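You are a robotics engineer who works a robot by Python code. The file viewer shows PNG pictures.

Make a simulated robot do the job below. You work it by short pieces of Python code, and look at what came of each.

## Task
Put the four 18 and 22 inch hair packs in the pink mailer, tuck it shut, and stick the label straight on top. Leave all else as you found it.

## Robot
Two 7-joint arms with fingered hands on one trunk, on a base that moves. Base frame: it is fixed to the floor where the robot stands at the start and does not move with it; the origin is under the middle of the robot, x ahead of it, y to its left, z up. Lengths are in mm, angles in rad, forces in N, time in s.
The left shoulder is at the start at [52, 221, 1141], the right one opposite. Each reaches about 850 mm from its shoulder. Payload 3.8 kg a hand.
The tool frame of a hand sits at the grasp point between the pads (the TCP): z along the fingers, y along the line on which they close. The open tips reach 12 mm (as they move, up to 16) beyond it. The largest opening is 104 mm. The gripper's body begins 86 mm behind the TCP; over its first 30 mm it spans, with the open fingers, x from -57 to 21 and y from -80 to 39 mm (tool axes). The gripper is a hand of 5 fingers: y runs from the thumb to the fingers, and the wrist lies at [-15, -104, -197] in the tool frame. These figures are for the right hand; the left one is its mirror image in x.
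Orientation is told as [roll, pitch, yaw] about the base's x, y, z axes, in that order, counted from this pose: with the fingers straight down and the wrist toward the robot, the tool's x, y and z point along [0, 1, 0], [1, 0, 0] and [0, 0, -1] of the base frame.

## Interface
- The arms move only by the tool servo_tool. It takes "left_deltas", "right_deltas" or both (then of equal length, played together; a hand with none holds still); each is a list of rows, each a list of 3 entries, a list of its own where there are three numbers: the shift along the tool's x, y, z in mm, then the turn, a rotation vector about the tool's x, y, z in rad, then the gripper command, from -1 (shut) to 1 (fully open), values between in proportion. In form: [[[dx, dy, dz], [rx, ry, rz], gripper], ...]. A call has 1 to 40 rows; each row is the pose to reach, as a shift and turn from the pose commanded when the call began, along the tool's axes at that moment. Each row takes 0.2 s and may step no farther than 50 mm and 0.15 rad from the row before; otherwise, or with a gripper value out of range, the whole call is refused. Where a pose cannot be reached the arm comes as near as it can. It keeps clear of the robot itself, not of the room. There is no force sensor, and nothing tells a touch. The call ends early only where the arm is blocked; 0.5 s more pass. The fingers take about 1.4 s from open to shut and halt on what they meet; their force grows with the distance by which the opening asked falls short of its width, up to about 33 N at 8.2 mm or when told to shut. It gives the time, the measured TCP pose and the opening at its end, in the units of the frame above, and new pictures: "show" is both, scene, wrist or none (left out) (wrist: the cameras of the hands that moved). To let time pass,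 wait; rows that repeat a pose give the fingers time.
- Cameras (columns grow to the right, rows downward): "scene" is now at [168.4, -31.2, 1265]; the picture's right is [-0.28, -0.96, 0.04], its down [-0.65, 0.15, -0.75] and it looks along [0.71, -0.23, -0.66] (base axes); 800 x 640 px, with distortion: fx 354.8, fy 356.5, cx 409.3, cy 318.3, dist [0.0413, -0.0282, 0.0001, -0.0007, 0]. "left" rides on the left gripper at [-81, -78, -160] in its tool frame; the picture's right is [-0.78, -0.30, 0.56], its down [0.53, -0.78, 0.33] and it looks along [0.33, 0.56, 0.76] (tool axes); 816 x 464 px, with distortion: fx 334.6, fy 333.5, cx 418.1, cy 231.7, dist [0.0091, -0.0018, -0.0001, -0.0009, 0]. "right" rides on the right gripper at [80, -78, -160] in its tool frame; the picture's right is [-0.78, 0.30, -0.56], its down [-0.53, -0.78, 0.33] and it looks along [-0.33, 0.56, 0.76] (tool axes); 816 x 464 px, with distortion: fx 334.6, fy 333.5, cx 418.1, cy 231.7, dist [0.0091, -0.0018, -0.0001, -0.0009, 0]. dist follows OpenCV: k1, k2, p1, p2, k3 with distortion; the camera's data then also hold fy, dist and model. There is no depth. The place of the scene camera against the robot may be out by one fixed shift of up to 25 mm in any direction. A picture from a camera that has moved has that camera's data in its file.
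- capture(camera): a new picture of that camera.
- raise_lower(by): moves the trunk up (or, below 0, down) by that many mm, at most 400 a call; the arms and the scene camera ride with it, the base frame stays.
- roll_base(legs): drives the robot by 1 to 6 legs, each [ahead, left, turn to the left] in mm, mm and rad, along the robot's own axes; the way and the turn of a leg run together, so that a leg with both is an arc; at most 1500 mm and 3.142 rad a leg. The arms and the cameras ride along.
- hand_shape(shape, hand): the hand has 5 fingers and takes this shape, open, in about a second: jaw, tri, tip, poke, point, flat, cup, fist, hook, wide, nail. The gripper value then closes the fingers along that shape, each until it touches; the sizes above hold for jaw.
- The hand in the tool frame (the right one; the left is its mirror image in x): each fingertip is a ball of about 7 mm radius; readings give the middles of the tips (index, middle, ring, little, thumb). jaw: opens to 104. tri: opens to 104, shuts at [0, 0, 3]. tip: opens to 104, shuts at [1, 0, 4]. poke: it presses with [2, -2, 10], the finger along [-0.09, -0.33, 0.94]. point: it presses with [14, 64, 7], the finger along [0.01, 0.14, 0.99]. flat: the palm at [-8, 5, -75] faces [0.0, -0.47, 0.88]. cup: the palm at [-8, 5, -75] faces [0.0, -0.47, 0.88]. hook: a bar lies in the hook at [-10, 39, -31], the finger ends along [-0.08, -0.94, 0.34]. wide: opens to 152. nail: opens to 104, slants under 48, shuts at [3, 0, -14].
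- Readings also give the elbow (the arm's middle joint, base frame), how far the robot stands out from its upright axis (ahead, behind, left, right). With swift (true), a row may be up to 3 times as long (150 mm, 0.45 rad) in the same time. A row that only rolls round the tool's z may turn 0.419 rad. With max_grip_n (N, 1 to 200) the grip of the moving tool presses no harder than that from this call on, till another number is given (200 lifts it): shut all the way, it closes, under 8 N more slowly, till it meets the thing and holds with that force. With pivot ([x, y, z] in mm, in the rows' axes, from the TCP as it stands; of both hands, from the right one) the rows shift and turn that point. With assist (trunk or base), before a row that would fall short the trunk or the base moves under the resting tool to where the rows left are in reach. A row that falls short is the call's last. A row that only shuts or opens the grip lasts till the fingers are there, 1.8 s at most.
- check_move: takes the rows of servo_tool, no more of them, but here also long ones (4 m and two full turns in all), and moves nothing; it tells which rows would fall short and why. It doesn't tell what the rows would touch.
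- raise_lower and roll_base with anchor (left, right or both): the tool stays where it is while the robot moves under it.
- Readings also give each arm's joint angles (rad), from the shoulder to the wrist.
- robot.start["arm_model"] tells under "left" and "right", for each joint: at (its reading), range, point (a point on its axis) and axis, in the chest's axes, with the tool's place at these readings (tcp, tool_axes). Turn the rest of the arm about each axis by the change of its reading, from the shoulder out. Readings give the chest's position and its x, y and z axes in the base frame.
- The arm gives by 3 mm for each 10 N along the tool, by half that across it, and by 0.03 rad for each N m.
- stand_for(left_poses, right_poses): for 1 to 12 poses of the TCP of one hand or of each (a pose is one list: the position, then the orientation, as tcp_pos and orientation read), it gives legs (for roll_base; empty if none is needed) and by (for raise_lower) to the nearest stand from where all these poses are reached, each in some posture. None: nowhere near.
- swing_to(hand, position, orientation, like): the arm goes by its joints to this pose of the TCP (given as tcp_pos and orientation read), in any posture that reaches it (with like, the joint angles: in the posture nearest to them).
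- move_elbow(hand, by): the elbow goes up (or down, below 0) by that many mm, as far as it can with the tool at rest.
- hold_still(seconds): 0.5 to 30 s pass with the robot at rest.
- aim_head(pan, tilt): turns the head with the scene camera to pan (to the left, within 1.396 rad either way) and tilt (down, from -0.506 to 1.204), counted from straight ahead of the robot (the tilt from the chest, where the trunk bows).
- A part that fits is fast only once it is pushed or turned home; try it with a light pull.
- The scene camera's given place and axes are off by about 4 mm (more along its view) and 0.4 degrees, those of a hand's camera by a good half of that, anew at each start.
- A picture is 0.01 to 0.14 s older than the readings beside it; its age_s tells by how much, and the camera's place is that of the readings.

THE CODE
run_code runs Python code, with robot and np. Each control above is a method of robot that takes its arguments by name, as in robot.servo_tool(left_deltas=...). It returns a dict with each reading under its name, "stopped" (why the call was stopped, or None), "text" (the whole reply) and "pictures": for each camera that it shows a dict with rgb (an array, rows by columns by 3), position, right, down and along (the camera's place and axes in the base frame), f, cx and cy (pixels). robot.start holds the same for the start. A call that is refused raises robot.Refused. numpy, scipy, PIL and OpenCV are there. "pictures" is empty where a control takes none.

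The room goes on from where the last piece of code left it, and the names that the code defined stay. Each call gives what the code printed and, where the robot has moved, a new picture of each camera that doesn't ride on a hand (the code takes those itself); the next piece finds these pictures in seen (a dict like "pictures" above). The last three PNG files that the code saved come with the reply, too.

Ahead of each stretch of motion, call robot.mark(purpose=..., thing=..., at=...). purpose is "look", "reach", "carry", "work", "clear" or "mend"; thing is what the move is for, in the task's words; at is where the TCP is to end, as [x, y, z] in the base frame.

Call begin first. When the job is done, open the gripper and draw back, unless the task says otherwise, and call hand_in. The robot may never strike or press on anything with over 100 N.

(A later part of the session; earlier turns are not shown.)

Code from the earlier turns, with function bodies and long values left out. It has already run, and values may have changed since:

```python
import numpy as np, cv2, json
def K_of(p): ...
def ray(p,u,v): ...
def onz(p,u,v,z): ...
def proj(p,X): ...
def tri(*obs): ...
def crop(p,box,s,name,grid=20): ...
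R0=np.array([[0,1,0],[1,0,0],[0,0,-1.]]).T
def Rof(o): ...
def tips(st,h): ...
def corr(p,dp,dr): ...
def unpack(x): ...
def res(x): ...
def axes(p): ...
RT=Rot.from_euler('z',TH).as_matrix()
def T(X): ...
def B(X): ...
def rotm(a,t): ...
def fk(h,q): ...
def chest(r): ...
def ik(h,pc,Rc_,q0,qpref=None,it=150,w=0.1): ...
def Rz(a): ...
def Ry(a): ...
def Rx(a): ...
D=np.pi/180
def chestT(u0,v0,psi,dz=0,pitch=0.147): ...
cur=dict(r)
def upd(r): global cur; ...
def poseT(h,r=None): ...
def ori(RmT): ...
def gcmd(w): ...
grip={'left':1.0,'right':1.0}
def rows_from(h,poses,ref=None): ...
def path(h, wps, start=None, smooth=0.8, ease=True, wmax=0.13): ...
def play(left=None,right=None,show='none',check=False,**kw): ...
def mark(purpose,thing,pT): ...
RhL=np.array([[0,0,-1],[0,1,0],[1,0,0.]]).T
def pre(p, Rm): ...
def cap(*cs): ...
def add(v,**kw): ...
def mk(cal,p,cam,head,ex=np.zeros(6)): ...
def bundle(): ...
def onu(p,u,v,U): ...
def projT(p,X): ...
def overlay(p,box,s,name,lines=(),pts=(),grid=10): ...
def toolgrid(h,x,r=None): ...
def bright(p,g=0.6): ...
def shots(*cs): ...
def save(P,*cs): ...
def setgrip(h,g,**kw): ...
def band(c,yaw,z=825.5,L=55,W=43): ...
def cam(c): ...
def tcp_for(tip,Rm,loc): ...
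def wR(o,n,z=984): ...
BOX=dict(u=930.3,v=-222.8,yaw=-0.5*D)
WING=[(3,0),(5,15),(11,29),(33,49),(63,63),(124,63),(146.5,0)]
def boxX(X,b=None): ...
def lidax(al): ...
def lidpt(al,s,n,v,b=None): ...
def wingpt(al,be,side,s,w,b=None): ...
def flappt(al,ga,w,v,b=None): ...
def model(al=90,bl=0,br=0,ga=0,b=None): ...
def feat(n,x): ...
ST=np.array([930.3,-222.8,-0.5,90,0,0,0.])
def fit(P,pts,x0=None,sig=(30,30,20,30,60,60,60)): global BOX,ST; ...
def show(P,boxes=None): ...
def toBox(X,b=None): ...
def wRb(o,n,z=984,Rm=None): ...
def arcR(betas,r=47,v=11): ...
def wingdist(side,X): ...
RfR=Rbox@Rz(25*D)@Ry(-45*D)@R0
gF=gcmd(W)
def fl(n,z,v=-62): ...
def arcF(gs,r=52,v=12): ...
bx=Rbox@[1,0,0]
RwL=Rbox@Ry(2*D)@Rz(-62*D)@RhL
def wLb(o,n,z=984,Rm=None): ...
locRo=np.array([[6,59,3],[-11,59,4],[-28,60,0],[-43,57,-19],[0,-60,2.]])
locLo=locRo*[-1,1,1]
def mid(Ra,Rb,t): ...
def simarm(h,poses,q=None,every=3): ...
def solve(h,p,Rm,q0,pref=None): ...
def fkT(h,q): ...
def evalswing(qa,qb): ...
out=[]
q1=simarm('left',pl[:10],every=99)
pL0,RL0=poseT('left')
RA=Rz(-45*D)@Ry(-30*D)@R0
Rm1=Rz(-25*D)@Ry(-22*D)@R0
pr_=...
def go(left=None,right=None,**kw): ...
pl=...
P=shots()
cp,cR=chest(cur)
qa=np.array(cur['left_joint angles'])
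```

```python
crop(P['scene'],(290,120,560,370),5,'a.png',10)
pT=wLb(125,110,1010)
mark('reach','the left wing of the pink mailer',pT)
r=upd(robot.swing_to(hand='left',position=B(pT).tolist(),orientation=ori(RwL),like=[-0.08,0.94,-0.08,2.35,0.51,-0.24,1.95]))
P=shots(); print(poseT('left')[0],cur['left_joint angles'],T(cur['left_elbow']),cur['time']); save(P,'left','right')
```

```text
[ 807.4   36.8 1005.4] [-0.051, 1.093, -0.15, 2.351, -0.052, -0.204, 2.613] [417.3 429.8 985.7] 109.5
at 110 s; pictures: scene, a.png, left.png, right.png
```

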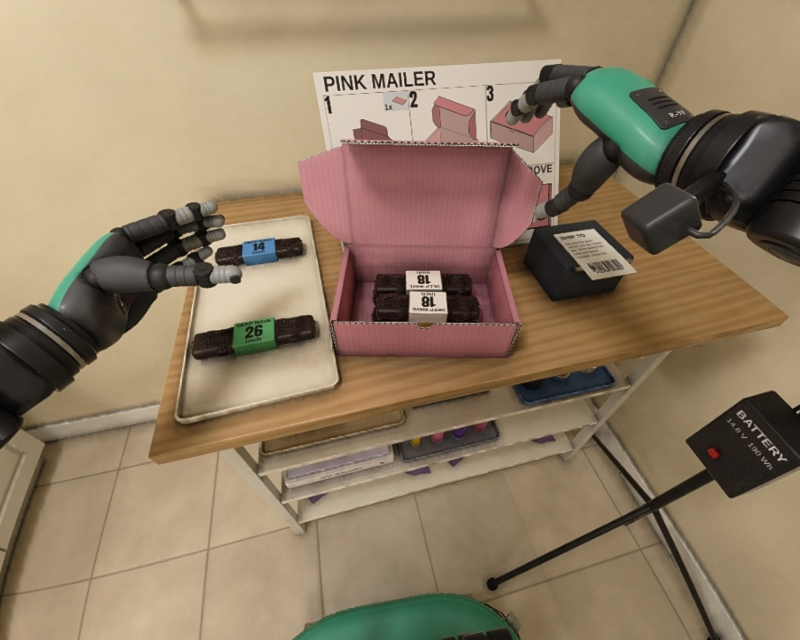

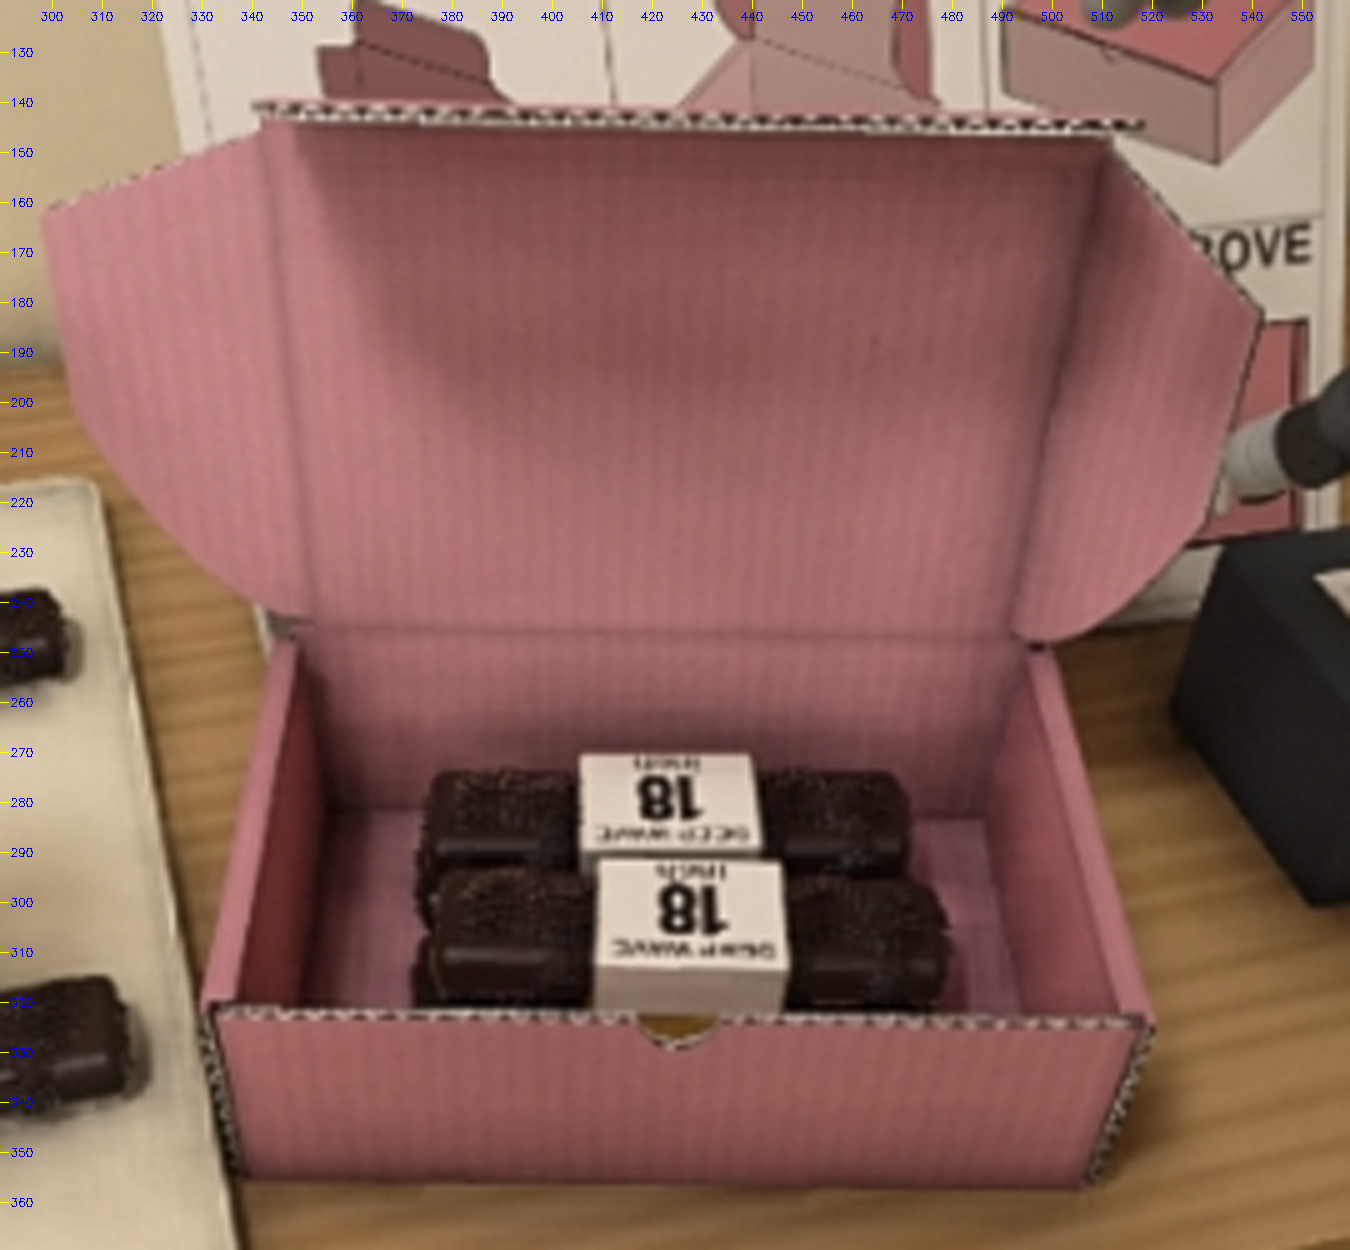

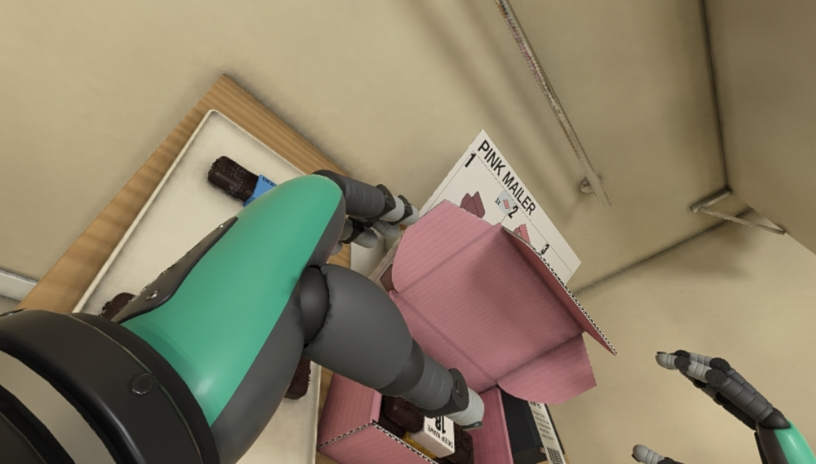

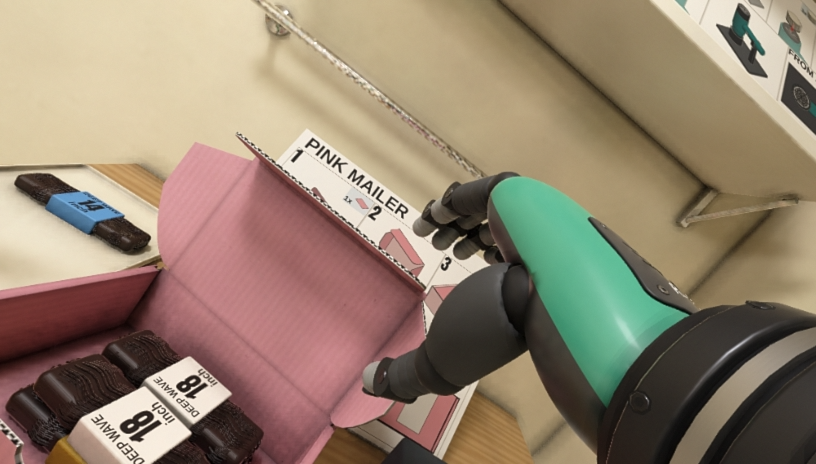

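```python
fit(P,[('scene','FLb',337,355.5),('scene','FLt',331.5,321.5),('scene','FRt',519.5,324.5),('scene','FRb',508,357),('scene','wL',298,161.5),('scene','wR',542,182),('scene','hL',352,244),('scene','hR',491.5,246.5),('scene','fL',341,141),('scene','fR',517,144.5),
 ('right','wL',196,143),('right','hL',167,267),('right','hR',330,419),('right','fL',238,133),
 ('left','wL',445,200),('left','wR',596.5,386),('left','lidL',501,223),('left','fR',615,353),('left','hR',497,384),('left','FLb',319,451),('left','FLt',378,422)])
print('front band',toBox([T(onz(P['scene'],u,v,849.5)) for u,v in [(409,291.5),(446,291.5),(447.5,313),(408.5,313)]]))
print('front band R',toBox([T(onz(P['right'],u,v,849.5)) for u,v in [(81,418),(144,385),(193,431)]]))
Rbox=Rz(BOX['yaw']); bx=Rbox@[1,0,0]; by=Rbox@[0,1,0]
RbrR=Rbox@Rz(12*D)@Ry(-47*D)@R0
pbrR=tcp_for(boxX([-87,-4,857.5]),RbrR,locRo[4]); print(toBox(pbrR+locRo@RbrR.T))
pR0,RR0=poseT('right'); print(toBox(pR0))
pr_=path('right',[(boxX([-118,-75,990]),mid(RR0,RbrR,.4),1,30),(boxX([-95,-15,940]),RbrR,1,28),(pbrR-12*bx+[0,0,20],RbrR,1,22),(pbrR+[0,0,6],RbrR,1,10),(pbrR+[0,0,-5],RbrR,1,5)])
for p,Rm_,g in pr_[::2]: print(toBox(p+np.vstack([locRo,[[0,74,-30]]])@Rm_.T)[[0,3,4,5]].round().tolist())
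nW=-toBox(wingpt(ST[3],ST[4],1,108,63))[0]; print('wing n',nW)
pl=path('left',[(wLb(95,0,986),RwL,1,36),(wLb(90,nW-27),RwL,1,28),(wLb(50,nW-29),RwL,1,18)])
print(play(left=pl,right=pr_,check=True))
```

```text
u,v,yaw,lid,wingL,wingR,flap [ 916.3 -213.9  -14.4   99.4    0.6   64.4   78.6]
res [[2.6, -0.7], [2.3, -0.6], [0.9, -1.1], [0.7, -0.2], [1.1, 0.4], [0.1, -2.0], [1.2, 1.9], [2.9, 1.7], [1.5, -0.5], [5.0, -0.3], [-0.1, -0.3], [-3.3, 5.2], [-2.4, 1.6], [-4.3, -1.9], [0.6, -0.5], [-1.2, -2.2], [-2.9, -0.5], [-0.2, 3.2], [-3.0, -0.6], [-6.6, -4.5], [-5.7, -0.3]]
front band [[ -74.8   23.6  849.5]
 [ -73.6  -32.8  849.5]
 [-118.   -31.8  849.5]
 [-119.1   24.3  849.5]]
front band R [[-115.3   20.8  849.5]
 [ -71.9   21.3  849.5]
 [ -71.3  -33.7  849.5]]
[[ -8.1  18.9 943.8]
 [ -3.9   2.4 943.2]
 [ -2.6 -14.7 946.6]
 [-15.  -32.7 957.4]
 [-87.   -4.  857.5]]
[-104.1  -99.  1061.6]
[[-68.0, -72.0, 1093.0], [-63.0, -123.0, 1107.0], [-143.0, -114.0, 1010.0], [-77.0, -83.0, 1127.0]]
[[-76.0, -58.0, 1046.0], [-74.0, -110.0, 1060.0], [-153.0, -95.0, 962.0], [-86.0, -68.0, 1080.0]]
[[-68.0, -30.0, 1008.0], [-71.0, -82.0, 1022.0], [-146.0, -59.0, 923.0], [-79.0, -39.0, 1042.0]]
[[-49.0, 1.0, 980.0], [-56.0, -50.0, 993.0], [-128.0, -22.0, 893.0], [-61.0, -7.0, 1013.0]]
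[[-21.0, 18.0, 963.0], [-27.0, -34.0, 976.0], [-99.0, -5.0, 876.0], [-33.0, 9.0, 996.0]]
[[-9.0, 19.0, 949.0], [-16.0, -33.0, 963.0], [-88.0, -4.0, 863.0], [-21.0, 10.0, 983.0]]
[[-8.0, 19.0, 940.0], [-15.0, -33.0, 954.0], [-87.0, -4.0, 854.0], [-21.0, 10.0, 974.0]]
wing n -17.036166707555086
right hand would fall short: row 1, 2, 3, 4, 5 (row 1: joint 4 at its end (1 is at the shoulder); short by 6.0 mm and 0.0 rad; another posture of the arm reaches the last pose; with assist the robot looks for a place from which the rows are in reach)
left fingertips at the last pose, as now bent (base frame): [[926.0, -384.0, 984.0], [927.0, -385.0, 967.0], [927.0, -381.0, 950.0], [925.0, -361.0, 936.0], [808.0, -375.0, 982.0]]
right fingertips at the last pose, as now bent (base frame): [[796.0, -473.0, 929.0], [790.0, -489.0, 929.0], [782.0, -503.0, 932.0], [766.0, -513.0, 942.0], [732.0, -455.0, 859.0]]
at 110 s; pictures: scene
```

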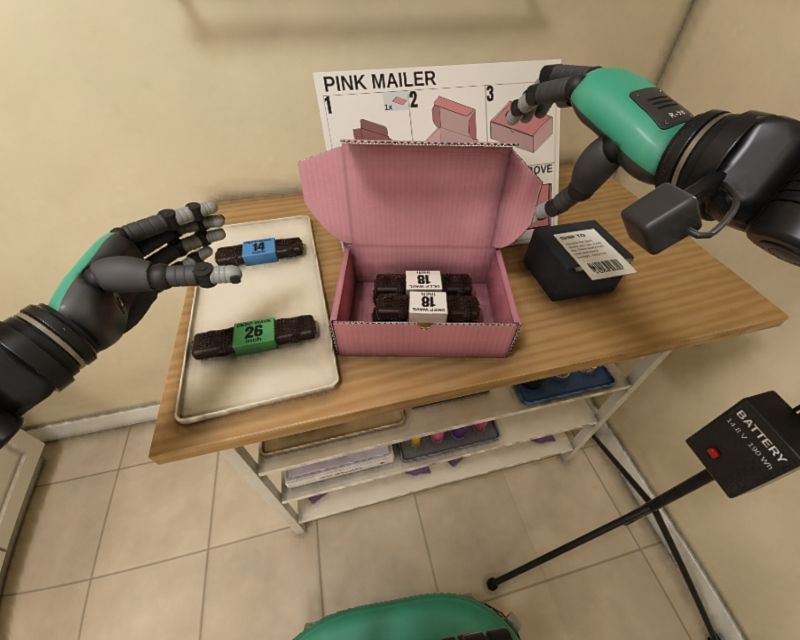

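```python
pbrR=tcp_for(boxX([-90,-3,857.5]),RbrR,locRo[4])
pr_=path('right',[(boxX([-98,-88,1000]),RR0,1,30),(boxX([-82,-25,945]),mid(RR0,RbrR,.7),1,28),(pbrR-10*bx+[0,0,20],RbrR,1,22),(pbrR+[0,0,6],RbrR,1,10),(pbrR+[0,0,-5],RbrR,1,5)])
for p,Rm_,g in pr_[::2]: print(toBox(p+np.vstack([locRo,[[0,74,-30]]])@Rm_.T)[[0,3,4,5]].round().tolist())
pl=path('left',[(wLb(98,0,986),RwL,1,30),(wLb(93,nW-28),RwL,1,22),(wLb(52,nW-30),RwL,1,14)])
mark('reach','the left wing of the pink mailer',pl[-1][0])
go(left=pl,right=pr_)
P=shots(); print(toBox(T(tips(cur,'right'))),toBox(T(tips(cur,'left'))))
BX={'right':((60,0,700,464),1.5),'scene':((200,60,620,380),3),'left':((250,100,750,464),2)}
show(P,BX)
```

```text
[[-66.0, -73.0, 1092.0], [-60.0, -124.0, 1106.0], [-141.0, -116.0, 1009.0], [-74.0, -83.0, 1126.0]]
[[-60.0, -60.0, 1041.0], [-54.0, -112.0, 1056.0], [-135.0, -102.0, 959.0], [-69.0, -71.0, 1075.0]]
[[-49.0, -27.0, 1005.0], [-48.0, -79.0, 1019.0], [-126.0, -61.0, 920.0], [-59.0, -37.0, 1039.0]]
[[-33.0, 5.0, 976.0], [-38.0, -47.0, 990.0], [-112.0, -22.0, 890.0], [-45.0, -5.0, 1010.0]]
[[-16.0, 20.0, 957.0], [-23.0, -32.0, 971.0], [-95.0, -3.0, 871.0], [-29.0, 11.0, 990.0]]
[[-11.0, 20.0, 945.0], [-18.0, -32.0, 958.0], [-90.0, -3.0, 858.0], [-24.0, 11.0, 978.0]]
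[[-11.0, 20.0, 939.0], [-18.0, -32.0, 952.0], [-90.0, -3.0, 852.0], [-24.0, 11.0, 972.0]]
left 13 rows; at [944.9 -77.7 978.9] err [-0.1 -0.4 -1. ] rot err 0.003 open 102.1 elbow [566.2 320.1 944. ] q [0.766, 0.665, -0.815, 1.765, 0.042, -0.258, 2.41]
right 13 rows; at [ 866.2 -195.4  901.6] err [-1.6  0.6  3.9] rot err 0.015 open 93.6 elbow [ 395.4 -388.5  866.1] q [0.293, 0.473, -0.576, 2.129, -0.538, -0.829, 0.953]
[[-13.6  20.3 941.7]
 [ -8.6   4.8 941.8]
 [ -8.1 -12.7 943.9]
 [-19.2 -31.  955.9]
 [-90.4  -3.  858.7]] [[ 46.7 164.8 983.8]
 [ 46.2 163.9 965.8]
 [ 45.4 168.4 949.3]
 [ 33.  183.  934.5]
 [-57.7 108.5 980.1]]
at 114 s; pictures: scene, right_o.png, scene_o.png, left_o.png
```

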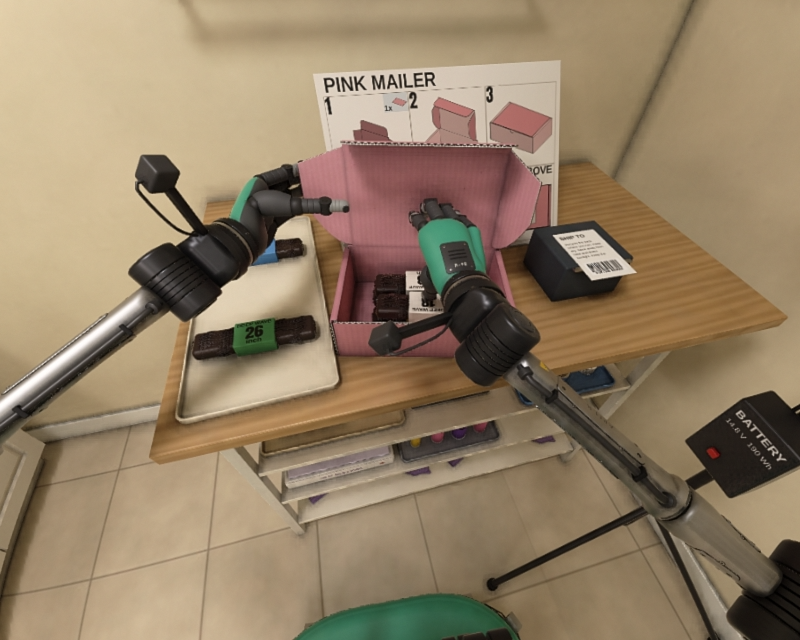

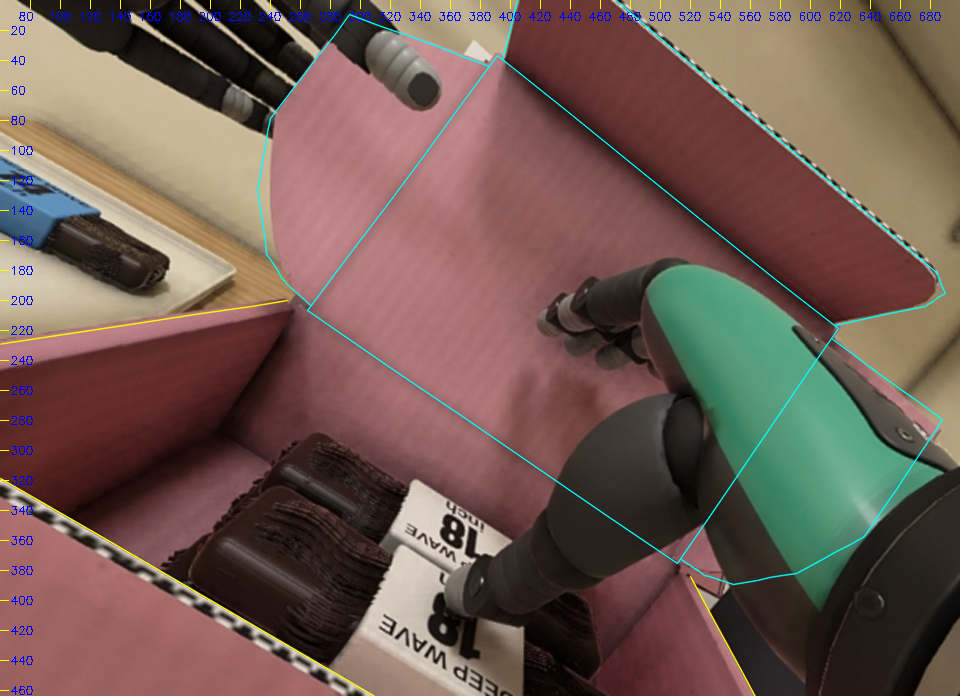

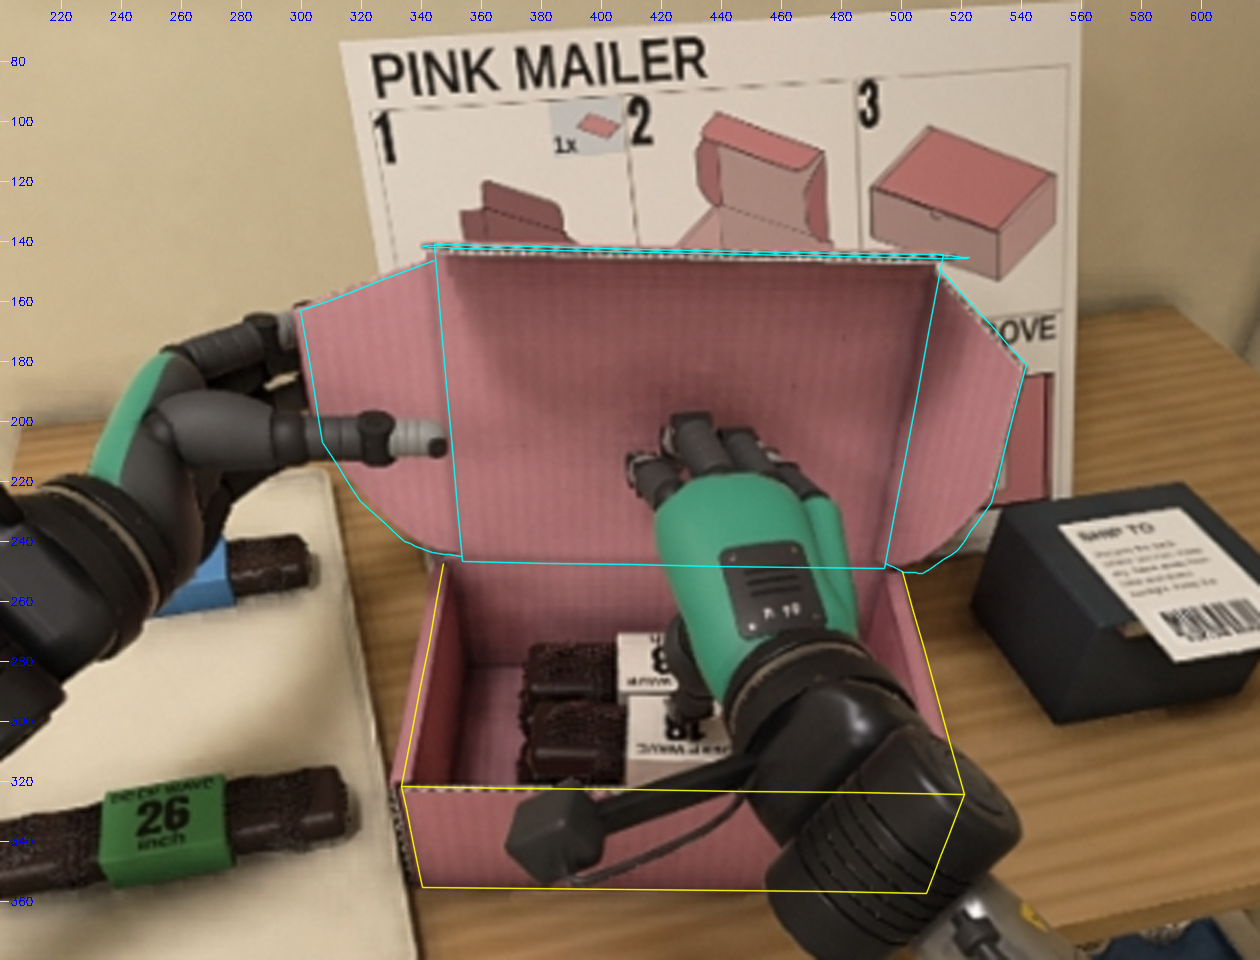

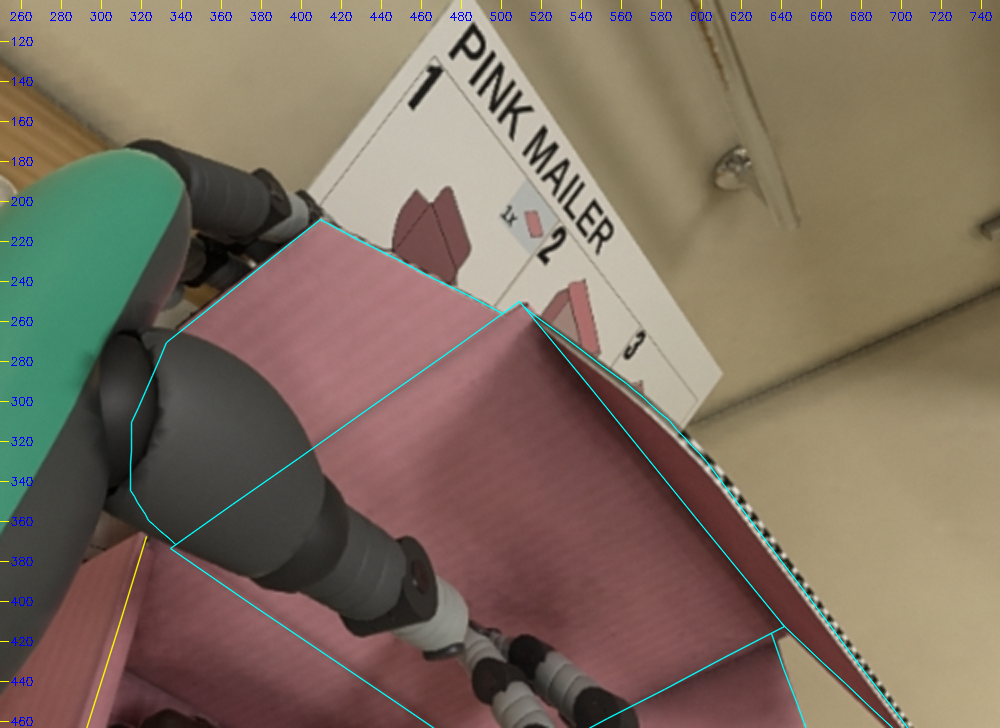

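```python
def arcL(betas,r=47,v=11): return [(wLb(r*np.cos(b*D)+8.5*np.sin(b*D),r*np.sin(b*D)-8.5*np.cos(b*D)),RwL,1,v) for b in betas]
pl=path('left',[(wLb(o,n),RwL,1,11) for o,n in [(49,-22),(47,-5),(45,10),(39,24)]]+arcL([58,74,88,100]))
mark('work','the left wing of the pink mailer',pl[-1][0])
go(left=pl)
P=shots(); ST[3]=90; ST[4]=100; show(P,BX)
```

```text
left 13 rows; at [ 841.4 -103.   982.2] err [1.1 0.8 2.3] rot err 0.007 open 100.8 elbow [505.4 324.  904.8] q [0.468, 0.644, -0.71, 2.133, -0.134, -0.476, 2.396]
at 118 s; pictures: scene, right_o.png, scene_o.png, left_o.png
```

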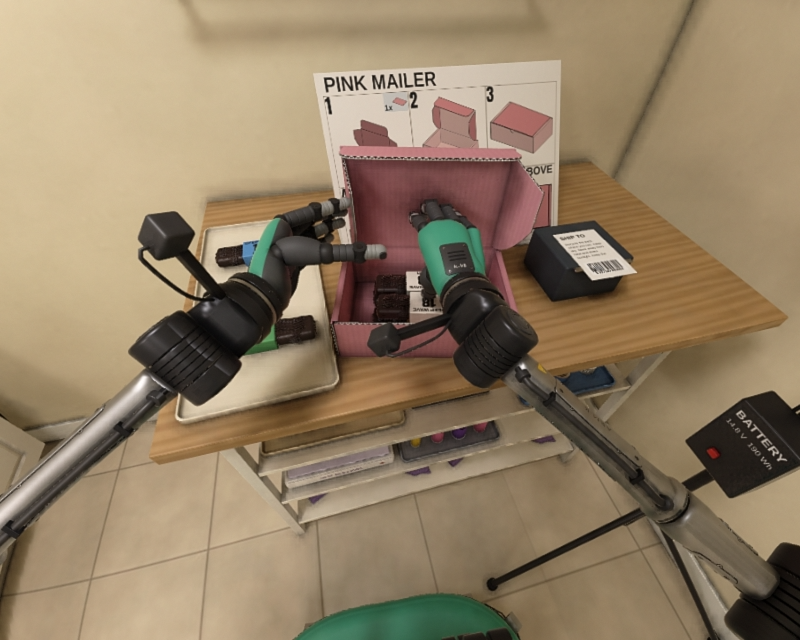

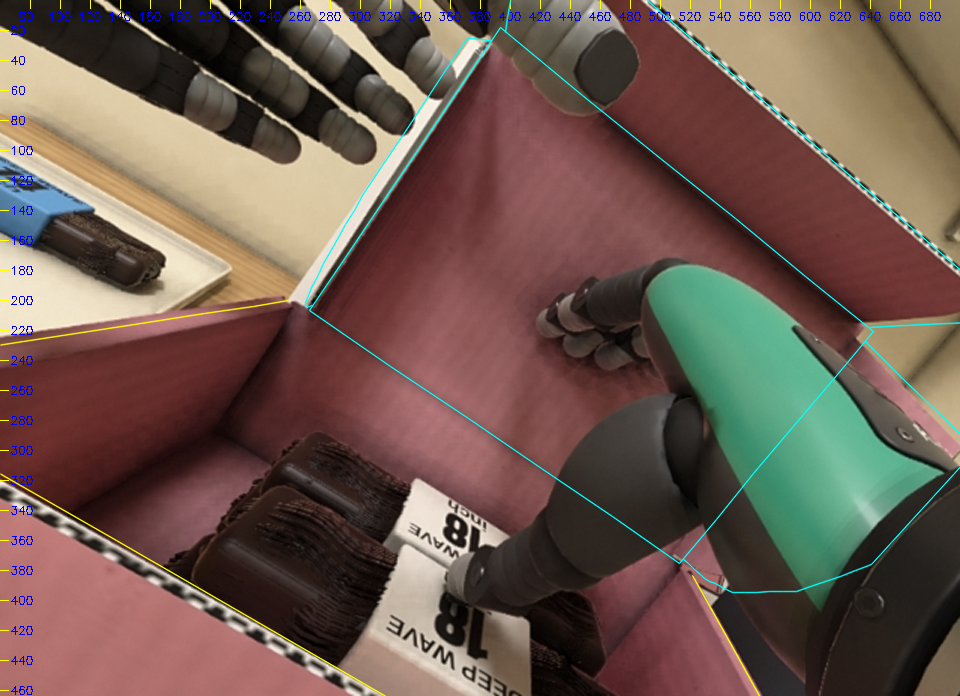

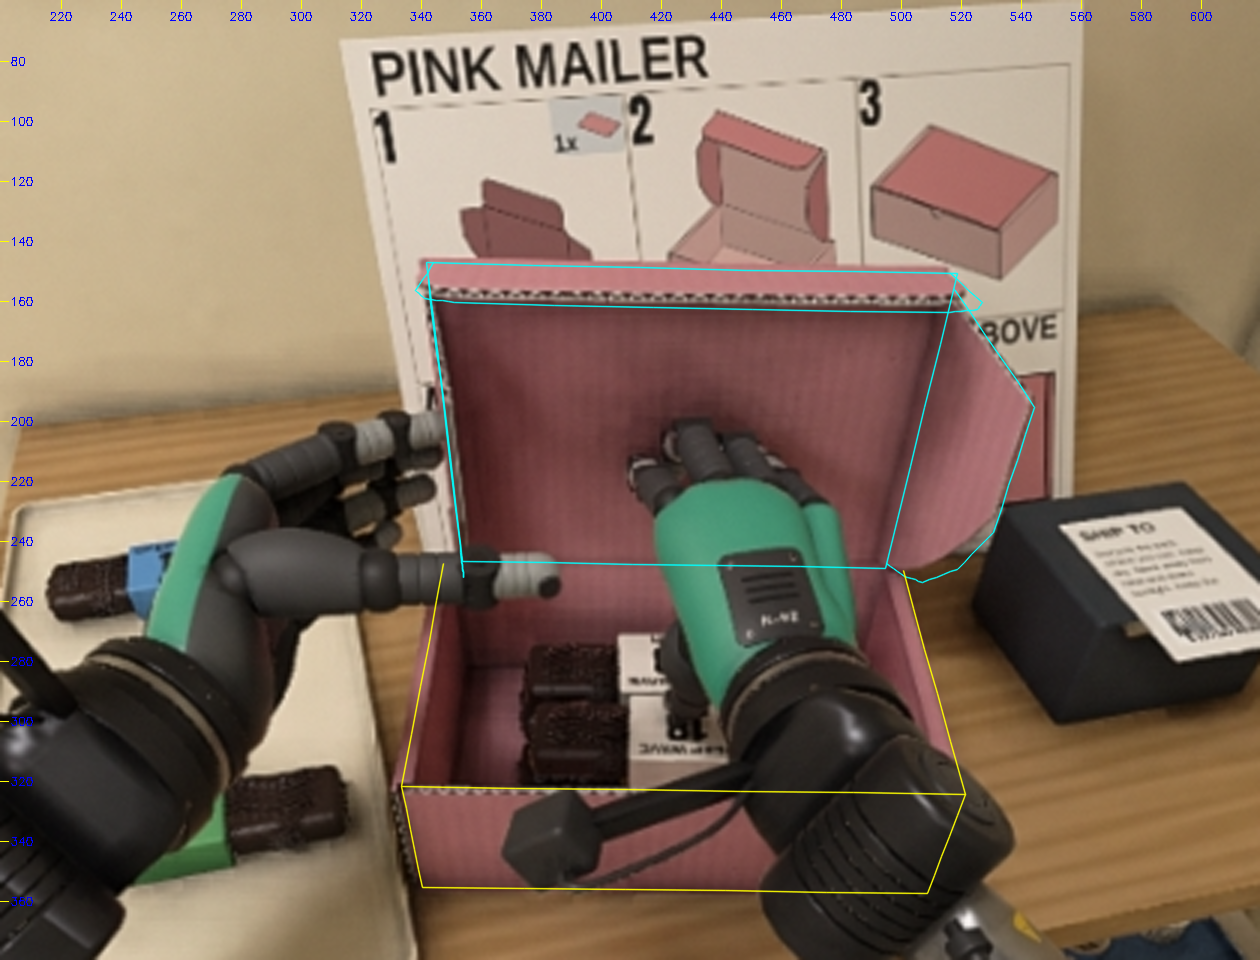

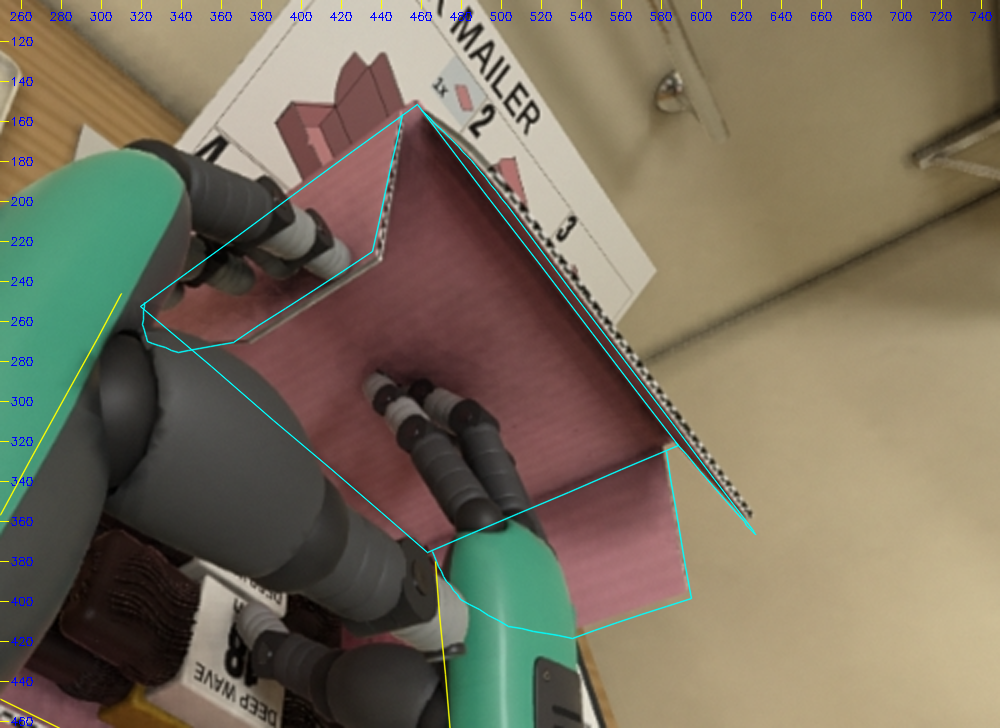

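```python
def lidframe(al,side):
    es,en=lidax(al); Rb_=Rz(BOX['yaw']); return Rb_@[0,side,0],Rb_@en,Rb_@es
def lp(al,side,o,n,s): return lidpt(al,s,n,side*(113.3+o))
WC=43; gC=gcmd(WC)
locC=np.array([[6,WC/2+7,4],[-11,WC/2+7,4],[-28,WC/2+8,0],[-43,WC/2+8,-12],[0,-WC/2-8,3]])
def Rcorner(al,psi=107,dl=25):
    eo,en,es=lidframe(al,-1); c,s=np.cos(psi*D),np.sin(psi*D)
    y=c*eo-s*en; z0=-s*eo-c*en; z=z0*np.cos(dl*D)-es*np.sin(dl*D)
    return np.stack([np.cross(y,z),y,z],1)
def on_wing(be,r,off): return r*np.cos(be*D)+off*np.sin(be*D), r*np.sin(be*D)-off*np.cos(be*D)
def cornerR(al,be,r=43,s=110,gap=0):
    Rm=Rcorner(al); o,n=on_wing(be,r,9.5+gap); return tcp_for(lp(al,-1,o,n,s),Rm,locC[4]),Rm
RwL2=Rz(BOX['yaw'])@Rx(16*D)@Ry(10*D)@Rz(-62*D)@RhL
def wingL(al,be,r=43,s=119,gap=0):
    o,n=on_wing(be,r,8.5+gap); return tcp_for(lp(al,1,o,n,s),RwL2,locLo[0]),RwL2
def inlid(al,side,X):
    eo,en,es=lidframe(al,side); return (np.array(X)-lp(al,side,0,0,0))@np.stack([eo,en,es],1)
cp,cR=chest(cur)
qr=np.array([0.6,0.7,0,1.2,1.4,-1.2,0.9]); ql=np.array(cur['left_joint angles'])
for al,br,bl in [(93,63,45),(93,110,99),(65,110,99),(38,110,99),(20,90,99)]:
    p,Rm=cornerR(al,br); qr,ep,er,el,wr=solve('right',p,Rm,qr)
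    print(al,'R',qr.round(2).tolist(),round(ep,1),'elbow',el.round(),'wrist',wr.round(),'wrist box',toBox(wr).round(),'base',toBox(p+Rm@[-15,-50,-125]).round(),'cam',toBox(p+Rm@[80,-78,-160]).round()); print('   ',inlid(al,-1,p+locC@Rm.T).round().tolist())
    p,Rm=wingL(al,bl); ql,ep,er,el,wr=solve('left',p,Rm,ql)
    print(al,'L',ql.round(2).tolist(),round(ep,1),'elbow',el.round(),'wrist',wr.round()); print('   ',toBox(p+locLo@Rm.T).round().tolist())
```

```text
93 R [0.79, 0.61, -0.03, 1.32, 1.63, -1.38, 0.3] 0.0 elbow [ 492. -448.  954.] wrist [ 791. -536. 1059.] wrist box [ -41. -343. 1059.] base [ -10. -264. 1027.] cam [ -34. -264. 1130.]
    [[8.0, -20.0, 115.0], [15.0, -23.0, 100.0], [25.0, -27.0, 86.0], [41.0, -32.0, 77.0], [28.0, 34.0, 110.0]]
93 L [0.88, 0.85, -0.91, 2.11, 0.31, -0.69, 2.19] 0.0 elbow [566. 363. 984.] wrist [ 728.   83. 1044.]
    [[-18.0, 150.0, 996.0], [-21.0, 154.0, 980.0], [-25.0, 162.0, 965.0], [-39.0, 180.0, 957.0], [-123.0, 93.0, 993.0]]
93 R [0.75, 0.59, -0.05, 1.43, 1.59, -1.32, 0.38] 0.0 elbow [ 488. -440.  943.] wrist [ 790. -501. 1060.] wrist box [ -51. -309. 1060.] base [ -20. -231. 1028.] cam [ -43. -231. 1130.]
    [[-26.0, -11.0, 115.0], [-19.0, -13.0, 100.0], [-9.0, -17.0, 86.0], [7.0, -22.0, 77.0], [-6.0, 44.0, 110.0]]
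93 L [0.85, 0.78, -0.92, 2.18, 0.21, -0.8, 2.22] 0.0 elbow [570. 346. 968.] wrist [ 700.   54. 1045.]
    [[-38.0, 115.0, 997.0], [-40.0, 119.0, 981.0], [-44.0, 127.0, 966.0], [-58.0, 145.0, 958.0], [-142.0, 59.0, 994.0]]
65 R [0.38, 0.53, 0.15, 1.76, 1.66, -1.11, -0.07] 0.0 elbow [ 412. -423.  892.] wrist [ 712. -480. 1015.] wrist box [-131. -309. 1015.] base [ -89. -231. 1001.] cam [-158. -231. 1080.]
    [[-26.0, -11.0, 115.0], [-19.0, -13.0, 100.0], [-9.0, -17.0, 86.0], [7.0, -22.0, 77.0], [-6.0, 44.0, 110.0]]
65 L [0.67, 0.86, -0.91, 2.33, 0.02, -0.8, 2.32] 0.0 elbow [531. 369. 957.] wrist [ 650.   67. 1013.]
    [[-90.0, 115.0, 965.0], [-92.0, 119.0, 949.0], [-96.0, 127.0, 934.0], [-110.0, 145.0, 926.0], [-195.0, 59.0, 962.0]]
38 R [0.16, 0.33, 0.29, 1.84, 1.82, -1.1, -0.75] 0.0 elbow [ 363. -368.  856.] wrist [ 665. -468.  940.] wrist box [-180. -309.  940.] base [-136. -231.  947.] cam [-233. -231.  986.]
    [[-26.0, -11.0, 115.0], [-19.0, -13.0, 100.0], [-9.0, -17.0, 86.0], [7.0, -22.0, 77.0], [-6.0, 44.0, 110.0]]
38 L [0.47, 0.89, -0.92, 2.34, -0.21, -0.72, 2.41] 0.0 elbow [495. 379. 943.] wrist [620.  75. 962.]
    [[-121.0, 115.0, 915.0], [-123.0, 119.0, 898.0], [-127.0, 127.0, 884.0], [-141.0, 145.0, 875.0], [-226.0, 59.0, 912.0]]
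20 R [0.13, 0.21, 0.37, 1.73, 1.97, -1.25, -1.24] 0.0 elbow [ 356. -338.  846.] wrist [ 651. -480.  882.] wrist box [-191. -324.  882.] base [-151. -246.  902.] cam [-255. -246.  909.]
    [[-11.0, -11.0, 115.0], [-4.0, -14.0, 100.0], [6.0, -18.0, 86.0], [23.0, -23.0, 77.0], [9.0, 43.0, 110.0]]
20 L [0.37, 0.86, -0.92, 2.27, -0.36, -0.64, 2.47] 0.0 elbow [476. 375. 930.] wrist [614.  76. 923.]
    [[-127.0, 115.0, 876.0], [-129.0, 119.0, 859.0], [-133.0, 127.0, 844.0], [-147.0, 145.0, 836.0], [-232.0, 59.0, 872.0]]
at 118 s; pictures: none, as the robot has not moved
```

```python
from scipy.spatial import cKDTree
from matplotlib.path import Path as MPath
def handpts(h,g):
    w=52*(g+1); a=w/2+7; k=(104-w)/50
    pip=(64-9*k,-30+4*k)
    P_=[]
    for x,dz in [(6,0),(-11,0),(-28,-3),(-43,-16)]:
        tip=np.array([x,a,3.5+dz]); pp=np.array([x,pip[0],pip[1]+dz*.7]); mc=np.array([x,28,-72+dz*.4])
        P_+=[(*tip,7),(*(tip+pp)/2,8),(*pp,9),(*(pp+mc)/2,9),(*mc,12)]
    t=np.array([0,-a-1,2.5]); tb=np.array([0,-30,-85])
    P_+=[(*t,8),(*(t*.75+tb*.25+[0,-8,0]),10),(*(t*.45+tb*.55+[0,-6,0]),14),(*tb,18),(-15,0,-95,30),(-15,-25,-110,30),(-15,-55,-130,36),(-15,-104,-197,55),(80,-78,-160,28)]
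    P_=np.array(P_,float)
    if h=='left': P_[:,0]*=-1
    return P_
def boxcloud(al,bl,br,ga):
    g=np.array([(s,w) for s in np.arange(0,150,4) for w in np.arange(0,64,3)]); g=g[MPath(WING).contains_points(g,radius=0.5)|MPath(WING).contains_points(g,radius=-0.5)]
    C_={'wingL':[wingpt(al,bl,1,s,w) for s,w in g],'wingR':[wingpt(al,br,-1,s,w) for s,w in g],
    'lid':[lidpt(al,s,0,v) for s in np.linspace(0,153,30) for v in np.linspace(-113,113,40)],'flap':[flappt(al,ga,w,v) for w in np.linspace(0,67,15) for v in np.linspace(-108,108,40)],
    'walls':list(boxX([(x,v,z) for x in np.linspace(-158,0,35) for v in(-123,-114,114,123) for z in(874.5,860,845,830)]+[(-158,v,z) for v in np.linspace(-123,123,50) for z in(874.5,860,845,830)])),
    'disp':[(u,v,877) for u in np.arange(784,935,6) for v in np.arange(-535,-412,6)]}
    return {k:cKDTree(np.array(v)) for k,v in C_.items()}
def clear(h,poses,cl,every=1):
    for i,(p,Rm,g) in enumerate(poses):
        if i%every and i<len(poses)-1: continue
        H=handpts(h,g); X=p+H[:,:3]@Rm.T
        print(i,{k:int((t.query(X)[0]-H[:,3]-1.5).min()) for k,t in cl.items()})
cam('right'); pR0,RR0=poseT('right')
pE,RE=cornerR(94,63,gap=28)
pr_=path('right',[(pR0-10*bx+[0,0,30],RR0,1,16),(boxX([-128,-60,965]),mid(RR0,RE,.15),gcmd(80),36),(boxX([-110,-165,990]),mid(RR0,RE,.55),gC,40),(boxX([-30,-185,988]),mid(RR0,RE,.9),gC,36),(pE,RE,gC,20)])
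cl=boxcloud(92,48,63,76); clear('right',pr_,cl,2); simarm('right',pr_,every=4)
pl=path('left',arcL([88,74,58,46])+[(*wingL(93,45,gap=7),1,10)])
pr_=[(pR0,RR0,1)]*5+pr_
print(len(pl),len(pr_),play(left=pl,right=pr_,check=True))
```

```text
Traceback (most recent call last):
  File "code67", line 3, in <module>
    from matplotlib.path import Path as MPath
ModuleNotFoundError: No module named 'matplotlib'
at 118 s; pictures: none, as the robot has not moved
```

```python
def handpts(h,g):
    w=52*(g+1); a=w/2+7; k=(104-w)/50
    pip=(64-9*k,-30+4*k)
    P_=[]
    for x,dz in [(6,0),(-11,0),(-28,-3),(-43,-16)]:
        tip=np.array([x,a,3.5+dz]); pp=np.array([x,pip[0],pip[1]+dz*.7]); mc=np.array([x,28,-72+dz*.4])
        P_+=[(*tip,7),(*(tip+pp)/2,8),(*pp,9),(*(pp+mc)/2,9),(*mc,12)]
    t=np.array([0,-a-1,2.5]); tb=np.array([0,-30,-85])
    P_+=[(*t,8),(*(t*.75+tb*.25+[0,-8,0]),10),(*(t*.45+tb*.55+[0,-6,0]),14),(*tb,18),(-15,0,-95,30),(-15,-25,-110,30),(-15,-55,-130,36),(-15,-104,-197,55),(80,-78,-160,28)]
    P_=np.array(P_,float)
    if h=='left': P_[:,0]*=-1
    return P_
WING=[(3,0),(4,10),(11,26),(33,47),(63,62.5),(124,63),(146.5,0)]
def boxcloud(al,bl,br,ga):
    Wn=np.array(WING); g=[(s,w) for s in np.arange(3,147,4) for w in np.linspace(0,np.interp(s,Wn[:,0],Wn[:,1]),14)]
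    C_={'wingL':[wingpt(al,bl,1,s,w) for s,w in g],'wingR':[wingpt(al,br,-1,s,w) for s,w in g],
    'lid':[lidpt(al,s,0,v) for s in np.linspace(0,153,30) for v in np.linspace(-113,113,40)],'flap':[flappt(al,ga,w,v) for w in np.linspace(0,67,15) for v in np.linspace(-108,108,40)],
    'walls':list(boxX([(x,v,z) for x in np.linspace(-158,0,35) for v in(-123,-114,114,123) for z in(874.5,860,845,830)]+[(-158,v,z) for v in np.linspace(-123,123,50) for z in(874.5,860,845,830)])),
    'disp':[(u,v,877) for u in np.arange(784,935,6) for v in np.arange(-535,-412,6)]}
    return {k:cKDTree(np.array(v)) for k,v in C_.items()}
def clear(h,poses,cl,every=1):
    for i,(p,Rm,g) in enumerate(poses):
        if i%every and i<len(poses)-1: continue
        H=handpts(h,g); X=p+H[:,:3]@Rm.T
        print(i,{k:int((t.query(X)[0]-H[:,3]-1.5).min()) for k,t in cl.items()})
cam('right'); pR0,RR0=poseT('right')
pE,RE=cornerR(94,63,gap=28)
pr_=path('right',[(pR0-10*bx+[0,0,30],RR0,1,16),(boxX([-128,-60,965]),mid(RR0,RE,.15),gcmd(80),36),(boxX([-110,-165,990]),mid(RR0,RE,.55),gC,40),(boxX([-30,-185,988]),mid(RR0,RE,.9),gC,36),(pE,RE,gC,20)])
cl=boxcloud(92,48,63,76); clear('right',pr_,cl,2); simarm('right',pr_,every=4)
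pl=path('left',arcL([88,74,58,46])+[(*wingL(93,45,gap=7),1,10)])
pr_=[(pR0,RR0,1)]*5+pr_
print(len(pl),len(pr_),play(left=pl,right=pr_,check=True))
```

```text
0 {'wingL': 86, 'wingR': 74, 'lid': 1, 'flap': 49, 'walls': 30, 'disp': 181}
2 {'wingL': 97, 'wingR': 72, 'lid': 16, 'flap': 28, 'walls': 33, 'disp': 190}
4 {'wingL': 154, 'wingR': 51, 'lid': 60, 'flap': 23, 'walls': 36, 'disp': 172}
6 {'wingL': 203, 'wingR': 22, 'lid': 75, 'flap': 25, 'walls': 61, 'disp': 142}
8 {'wingL': 244, 'wingR': 14, 'lid': 73, 'flap': 27, 'walls': 82, 'disp': 112}
10 {'wingL': 272, 'wingR': 16, 'lid': 72, 'flap': 57, 'walls': 105, 'disp': 95}
12 {'wingL': 273, 'wingR': 21, 'lid': 56, 'flap': 64, 'walls': 107, 'disp': 80}
14 {'wingL': 271, 'wingR': 33, 'lid': 45, 'flap': 61, 'walls': 100, 'disp': 70}
16 {'wingL': 256, 'wingR': 30, 'lid': 40, 'flap': 56, 'walls': 94, 'disp': 66}
17 {'wingL': 253, 'wingR': 30, 'lid': 41, 'flap': 57, 'walls': 94, 'disp': 66}
0 [0.29, 0.47, -0.57, 2.13, -0.56, -0.83, 0.96] 0.0 elbow [ 393. -386.  867.] wrist [ 650. -204.  960.]
4 [0.16, 0.71, -0.37, 2.47, -0.16, -0.96, 0.93] 0.0 elbow [ 355. -447.  901.] wrist [ 590. -255. 1029.]
8 [-0.28, 1.17, 0.41, 2.38, 0.98, -0.62, 0.84] 0.0 elbow [ 297. -533. 1025.] wrist [ 594. -404. 1085.]
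12 [-0.38, 1.74, 0.31, 1.79, 2.81, -0.52, -0.28] 0.0 elbow [ 369. -554. 1166.] wrist [ 688. -528. 1086.]
16 [-1.12, 2.02, 1.17, 1.25, 2.83, -0.9, -0.24] 61.1 elbow [ 466. -530. 1162.] wrist [ 793. -565. 1137.]
17 [-1.12, 2.04, 1.19, 1.21, 2.83, -0.92, -0.23] 70.5 elbow [ 472. -527. 1164.] wrist [ 799. -565. 1146.]
9 23 right hand would fall short: row 11, 12 (row 11: joint 4 at its end (1 is at the shoulder); short by 10.0 mm and 0.035 rad; another posture of the arm reaches the last pose; with assist the robot looks for a place from which the rows are in reach)
left fingertips at the last pose, as now bent (base frame): [[863.0, -361.0, 995.0], [872.0, -355.0, 979.0], [873.0, -346.0, 964.0], [872.0, -323.0, 956.0], [753.0, -350.0, 992.0]]
right fingertips at the last pose, as now bent (base frame): [[783.0, -649.0, 986.0], [781.0, -655.0, 970.0], [778.0, -664.0, 956.0], [768.0, -686.0, 950.0], [675.0, -621.0, 989.0]]
at 120 s; pictures: scene
```

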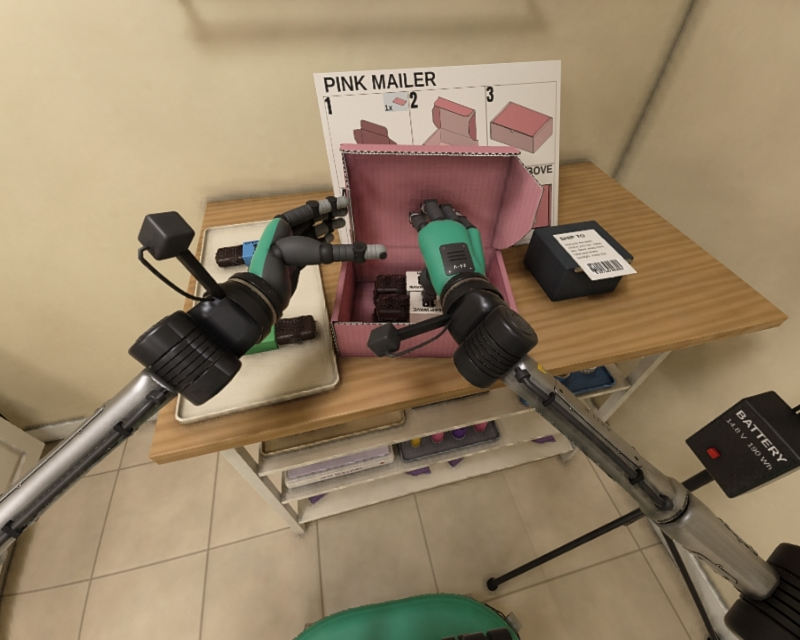

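```python
pr_=path('right',[(pR0-10*bx+[0,0,28],RR0,gcmd(90),16),(boxX([-100,-45,935]),mid(RR0,RE,.08),gcmd(55),30),(boxX([-112,-120,950]),mid(RR0,RE,.3),gC,36),(boxX([-90,-178,975]),mid(RR0,RE,.62),gC,40),(boxX([-25,-185,988]),mid(RR0,RE,.92),gC,36),(pE,RE,gC,20)])
clear('right',pr_,cl,2); simarm('right',pr_,every=4)
pr_=[(pR0,RR0,1)]*5+pr_
print(len(pl),len(pr_),play(left=pl,right=pr_,check=True))
```

```text
0 {'wingL': 87, 'wingR': 74, 'lid': 1, 'flap': 49, 'walls': 30, 'disp': 181}
2 {'wingL': 101, 'wingR': 72, 'lid': 21, 'flap': 35, 'walls': 37, 'disp': 184}
4 {'wingL': 158, 'wingR': 42, 'lid': 58, 'flap': 41, 'walls': 37, 'disp': 150}
6 {'wingL': 217, 'wingR': 8, 'lid': 66, 'flap': 42, 'walls': 44, 'disp': 107}
8 {'wingL': 251, 'wingR': 3, 'lid': 66, 'flap': 47, 'walls': 65, 'disp': 85}
10 {'wingL': 275, 'wingR': 15, 'lid': 71, 'flap': 67, 'walls': 93, 'disp': 77}
12 {'wingL': 276, 'wingR': 26, 'lid': 58, 'flap': 70, 'walls': 103, 'disp': 73}
14 {'wingL': 272, 'wingR': 34, 'lid': 46, 'flap': 62, 'walls': 100, 'disp': 69}
16 {'wingL': 256, 'wingR': 30, 'lid': 40, 'flap': 56, 'walls': 94, 'disp': 66}
17 {'wingL': 253, 'wingR': 30, 'lid': 41, 'flap': 57, 'walls': 94, 'disp': 66}
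0 [0.29, 0.47, -0.57, 2.13, -0.56, -0.83, 0.96] 0.0 elbow [ 393. -386.  867.] wrist [ 650. -203.  960.]
4 [0.15, 0.71, -0.38, 2.4, -0.23, -0.88, 0.96] 0.0 elbow [ 351. -447.  901.] wrist [ 599. -260. 1008.]
8 [-0.44, 1.29, 0.46, 2.31, 0.93, -0.44, 0.93] 0.0 elbow [ 300. -545. 1060.] wrist [ 604. -417. 1063.]
12 [-0.49, 1.72, 0.43, 1.77, 2.78, -0.54, -0.28] 0.0 elbow [ 370. -555. 1157.] wrist [ 689. -532. 1079.]
16 [-1.12, 2.02, 1.17, 1.24, 2.83, -0.9, -0.24] 61.6 elbow [ 466. -530. 1162.] wrist [ 793. -566. 1138.]
17 [-1.12, 2.04, 1.19, 1.21, 2.83, -0.92, -0.23] 70.5 elbow [ 472. -527. 1164.] wrist [ 799. -565. 1146.]
9 23 every row is in reach
left fingertips at the last pose, as now bent (base frame): [[862.0, -361.0, 995.0], [872.0, -355.0, 979.0], [873.0, -346.0, 964.0], [872.0, -323.0, 956.0], [753.0, -350.0, 992.0]]
right fingertips at the last pose, as now bent (base frame): [[783.0, -649.0, 986.0], [781.0, -655.0, 970.0], [778.0, -664.0, 956.0], [768.0, -686.0, 950.0], [675.0, -621.0, 989.0]]
at 122 s; pictures: scene
```

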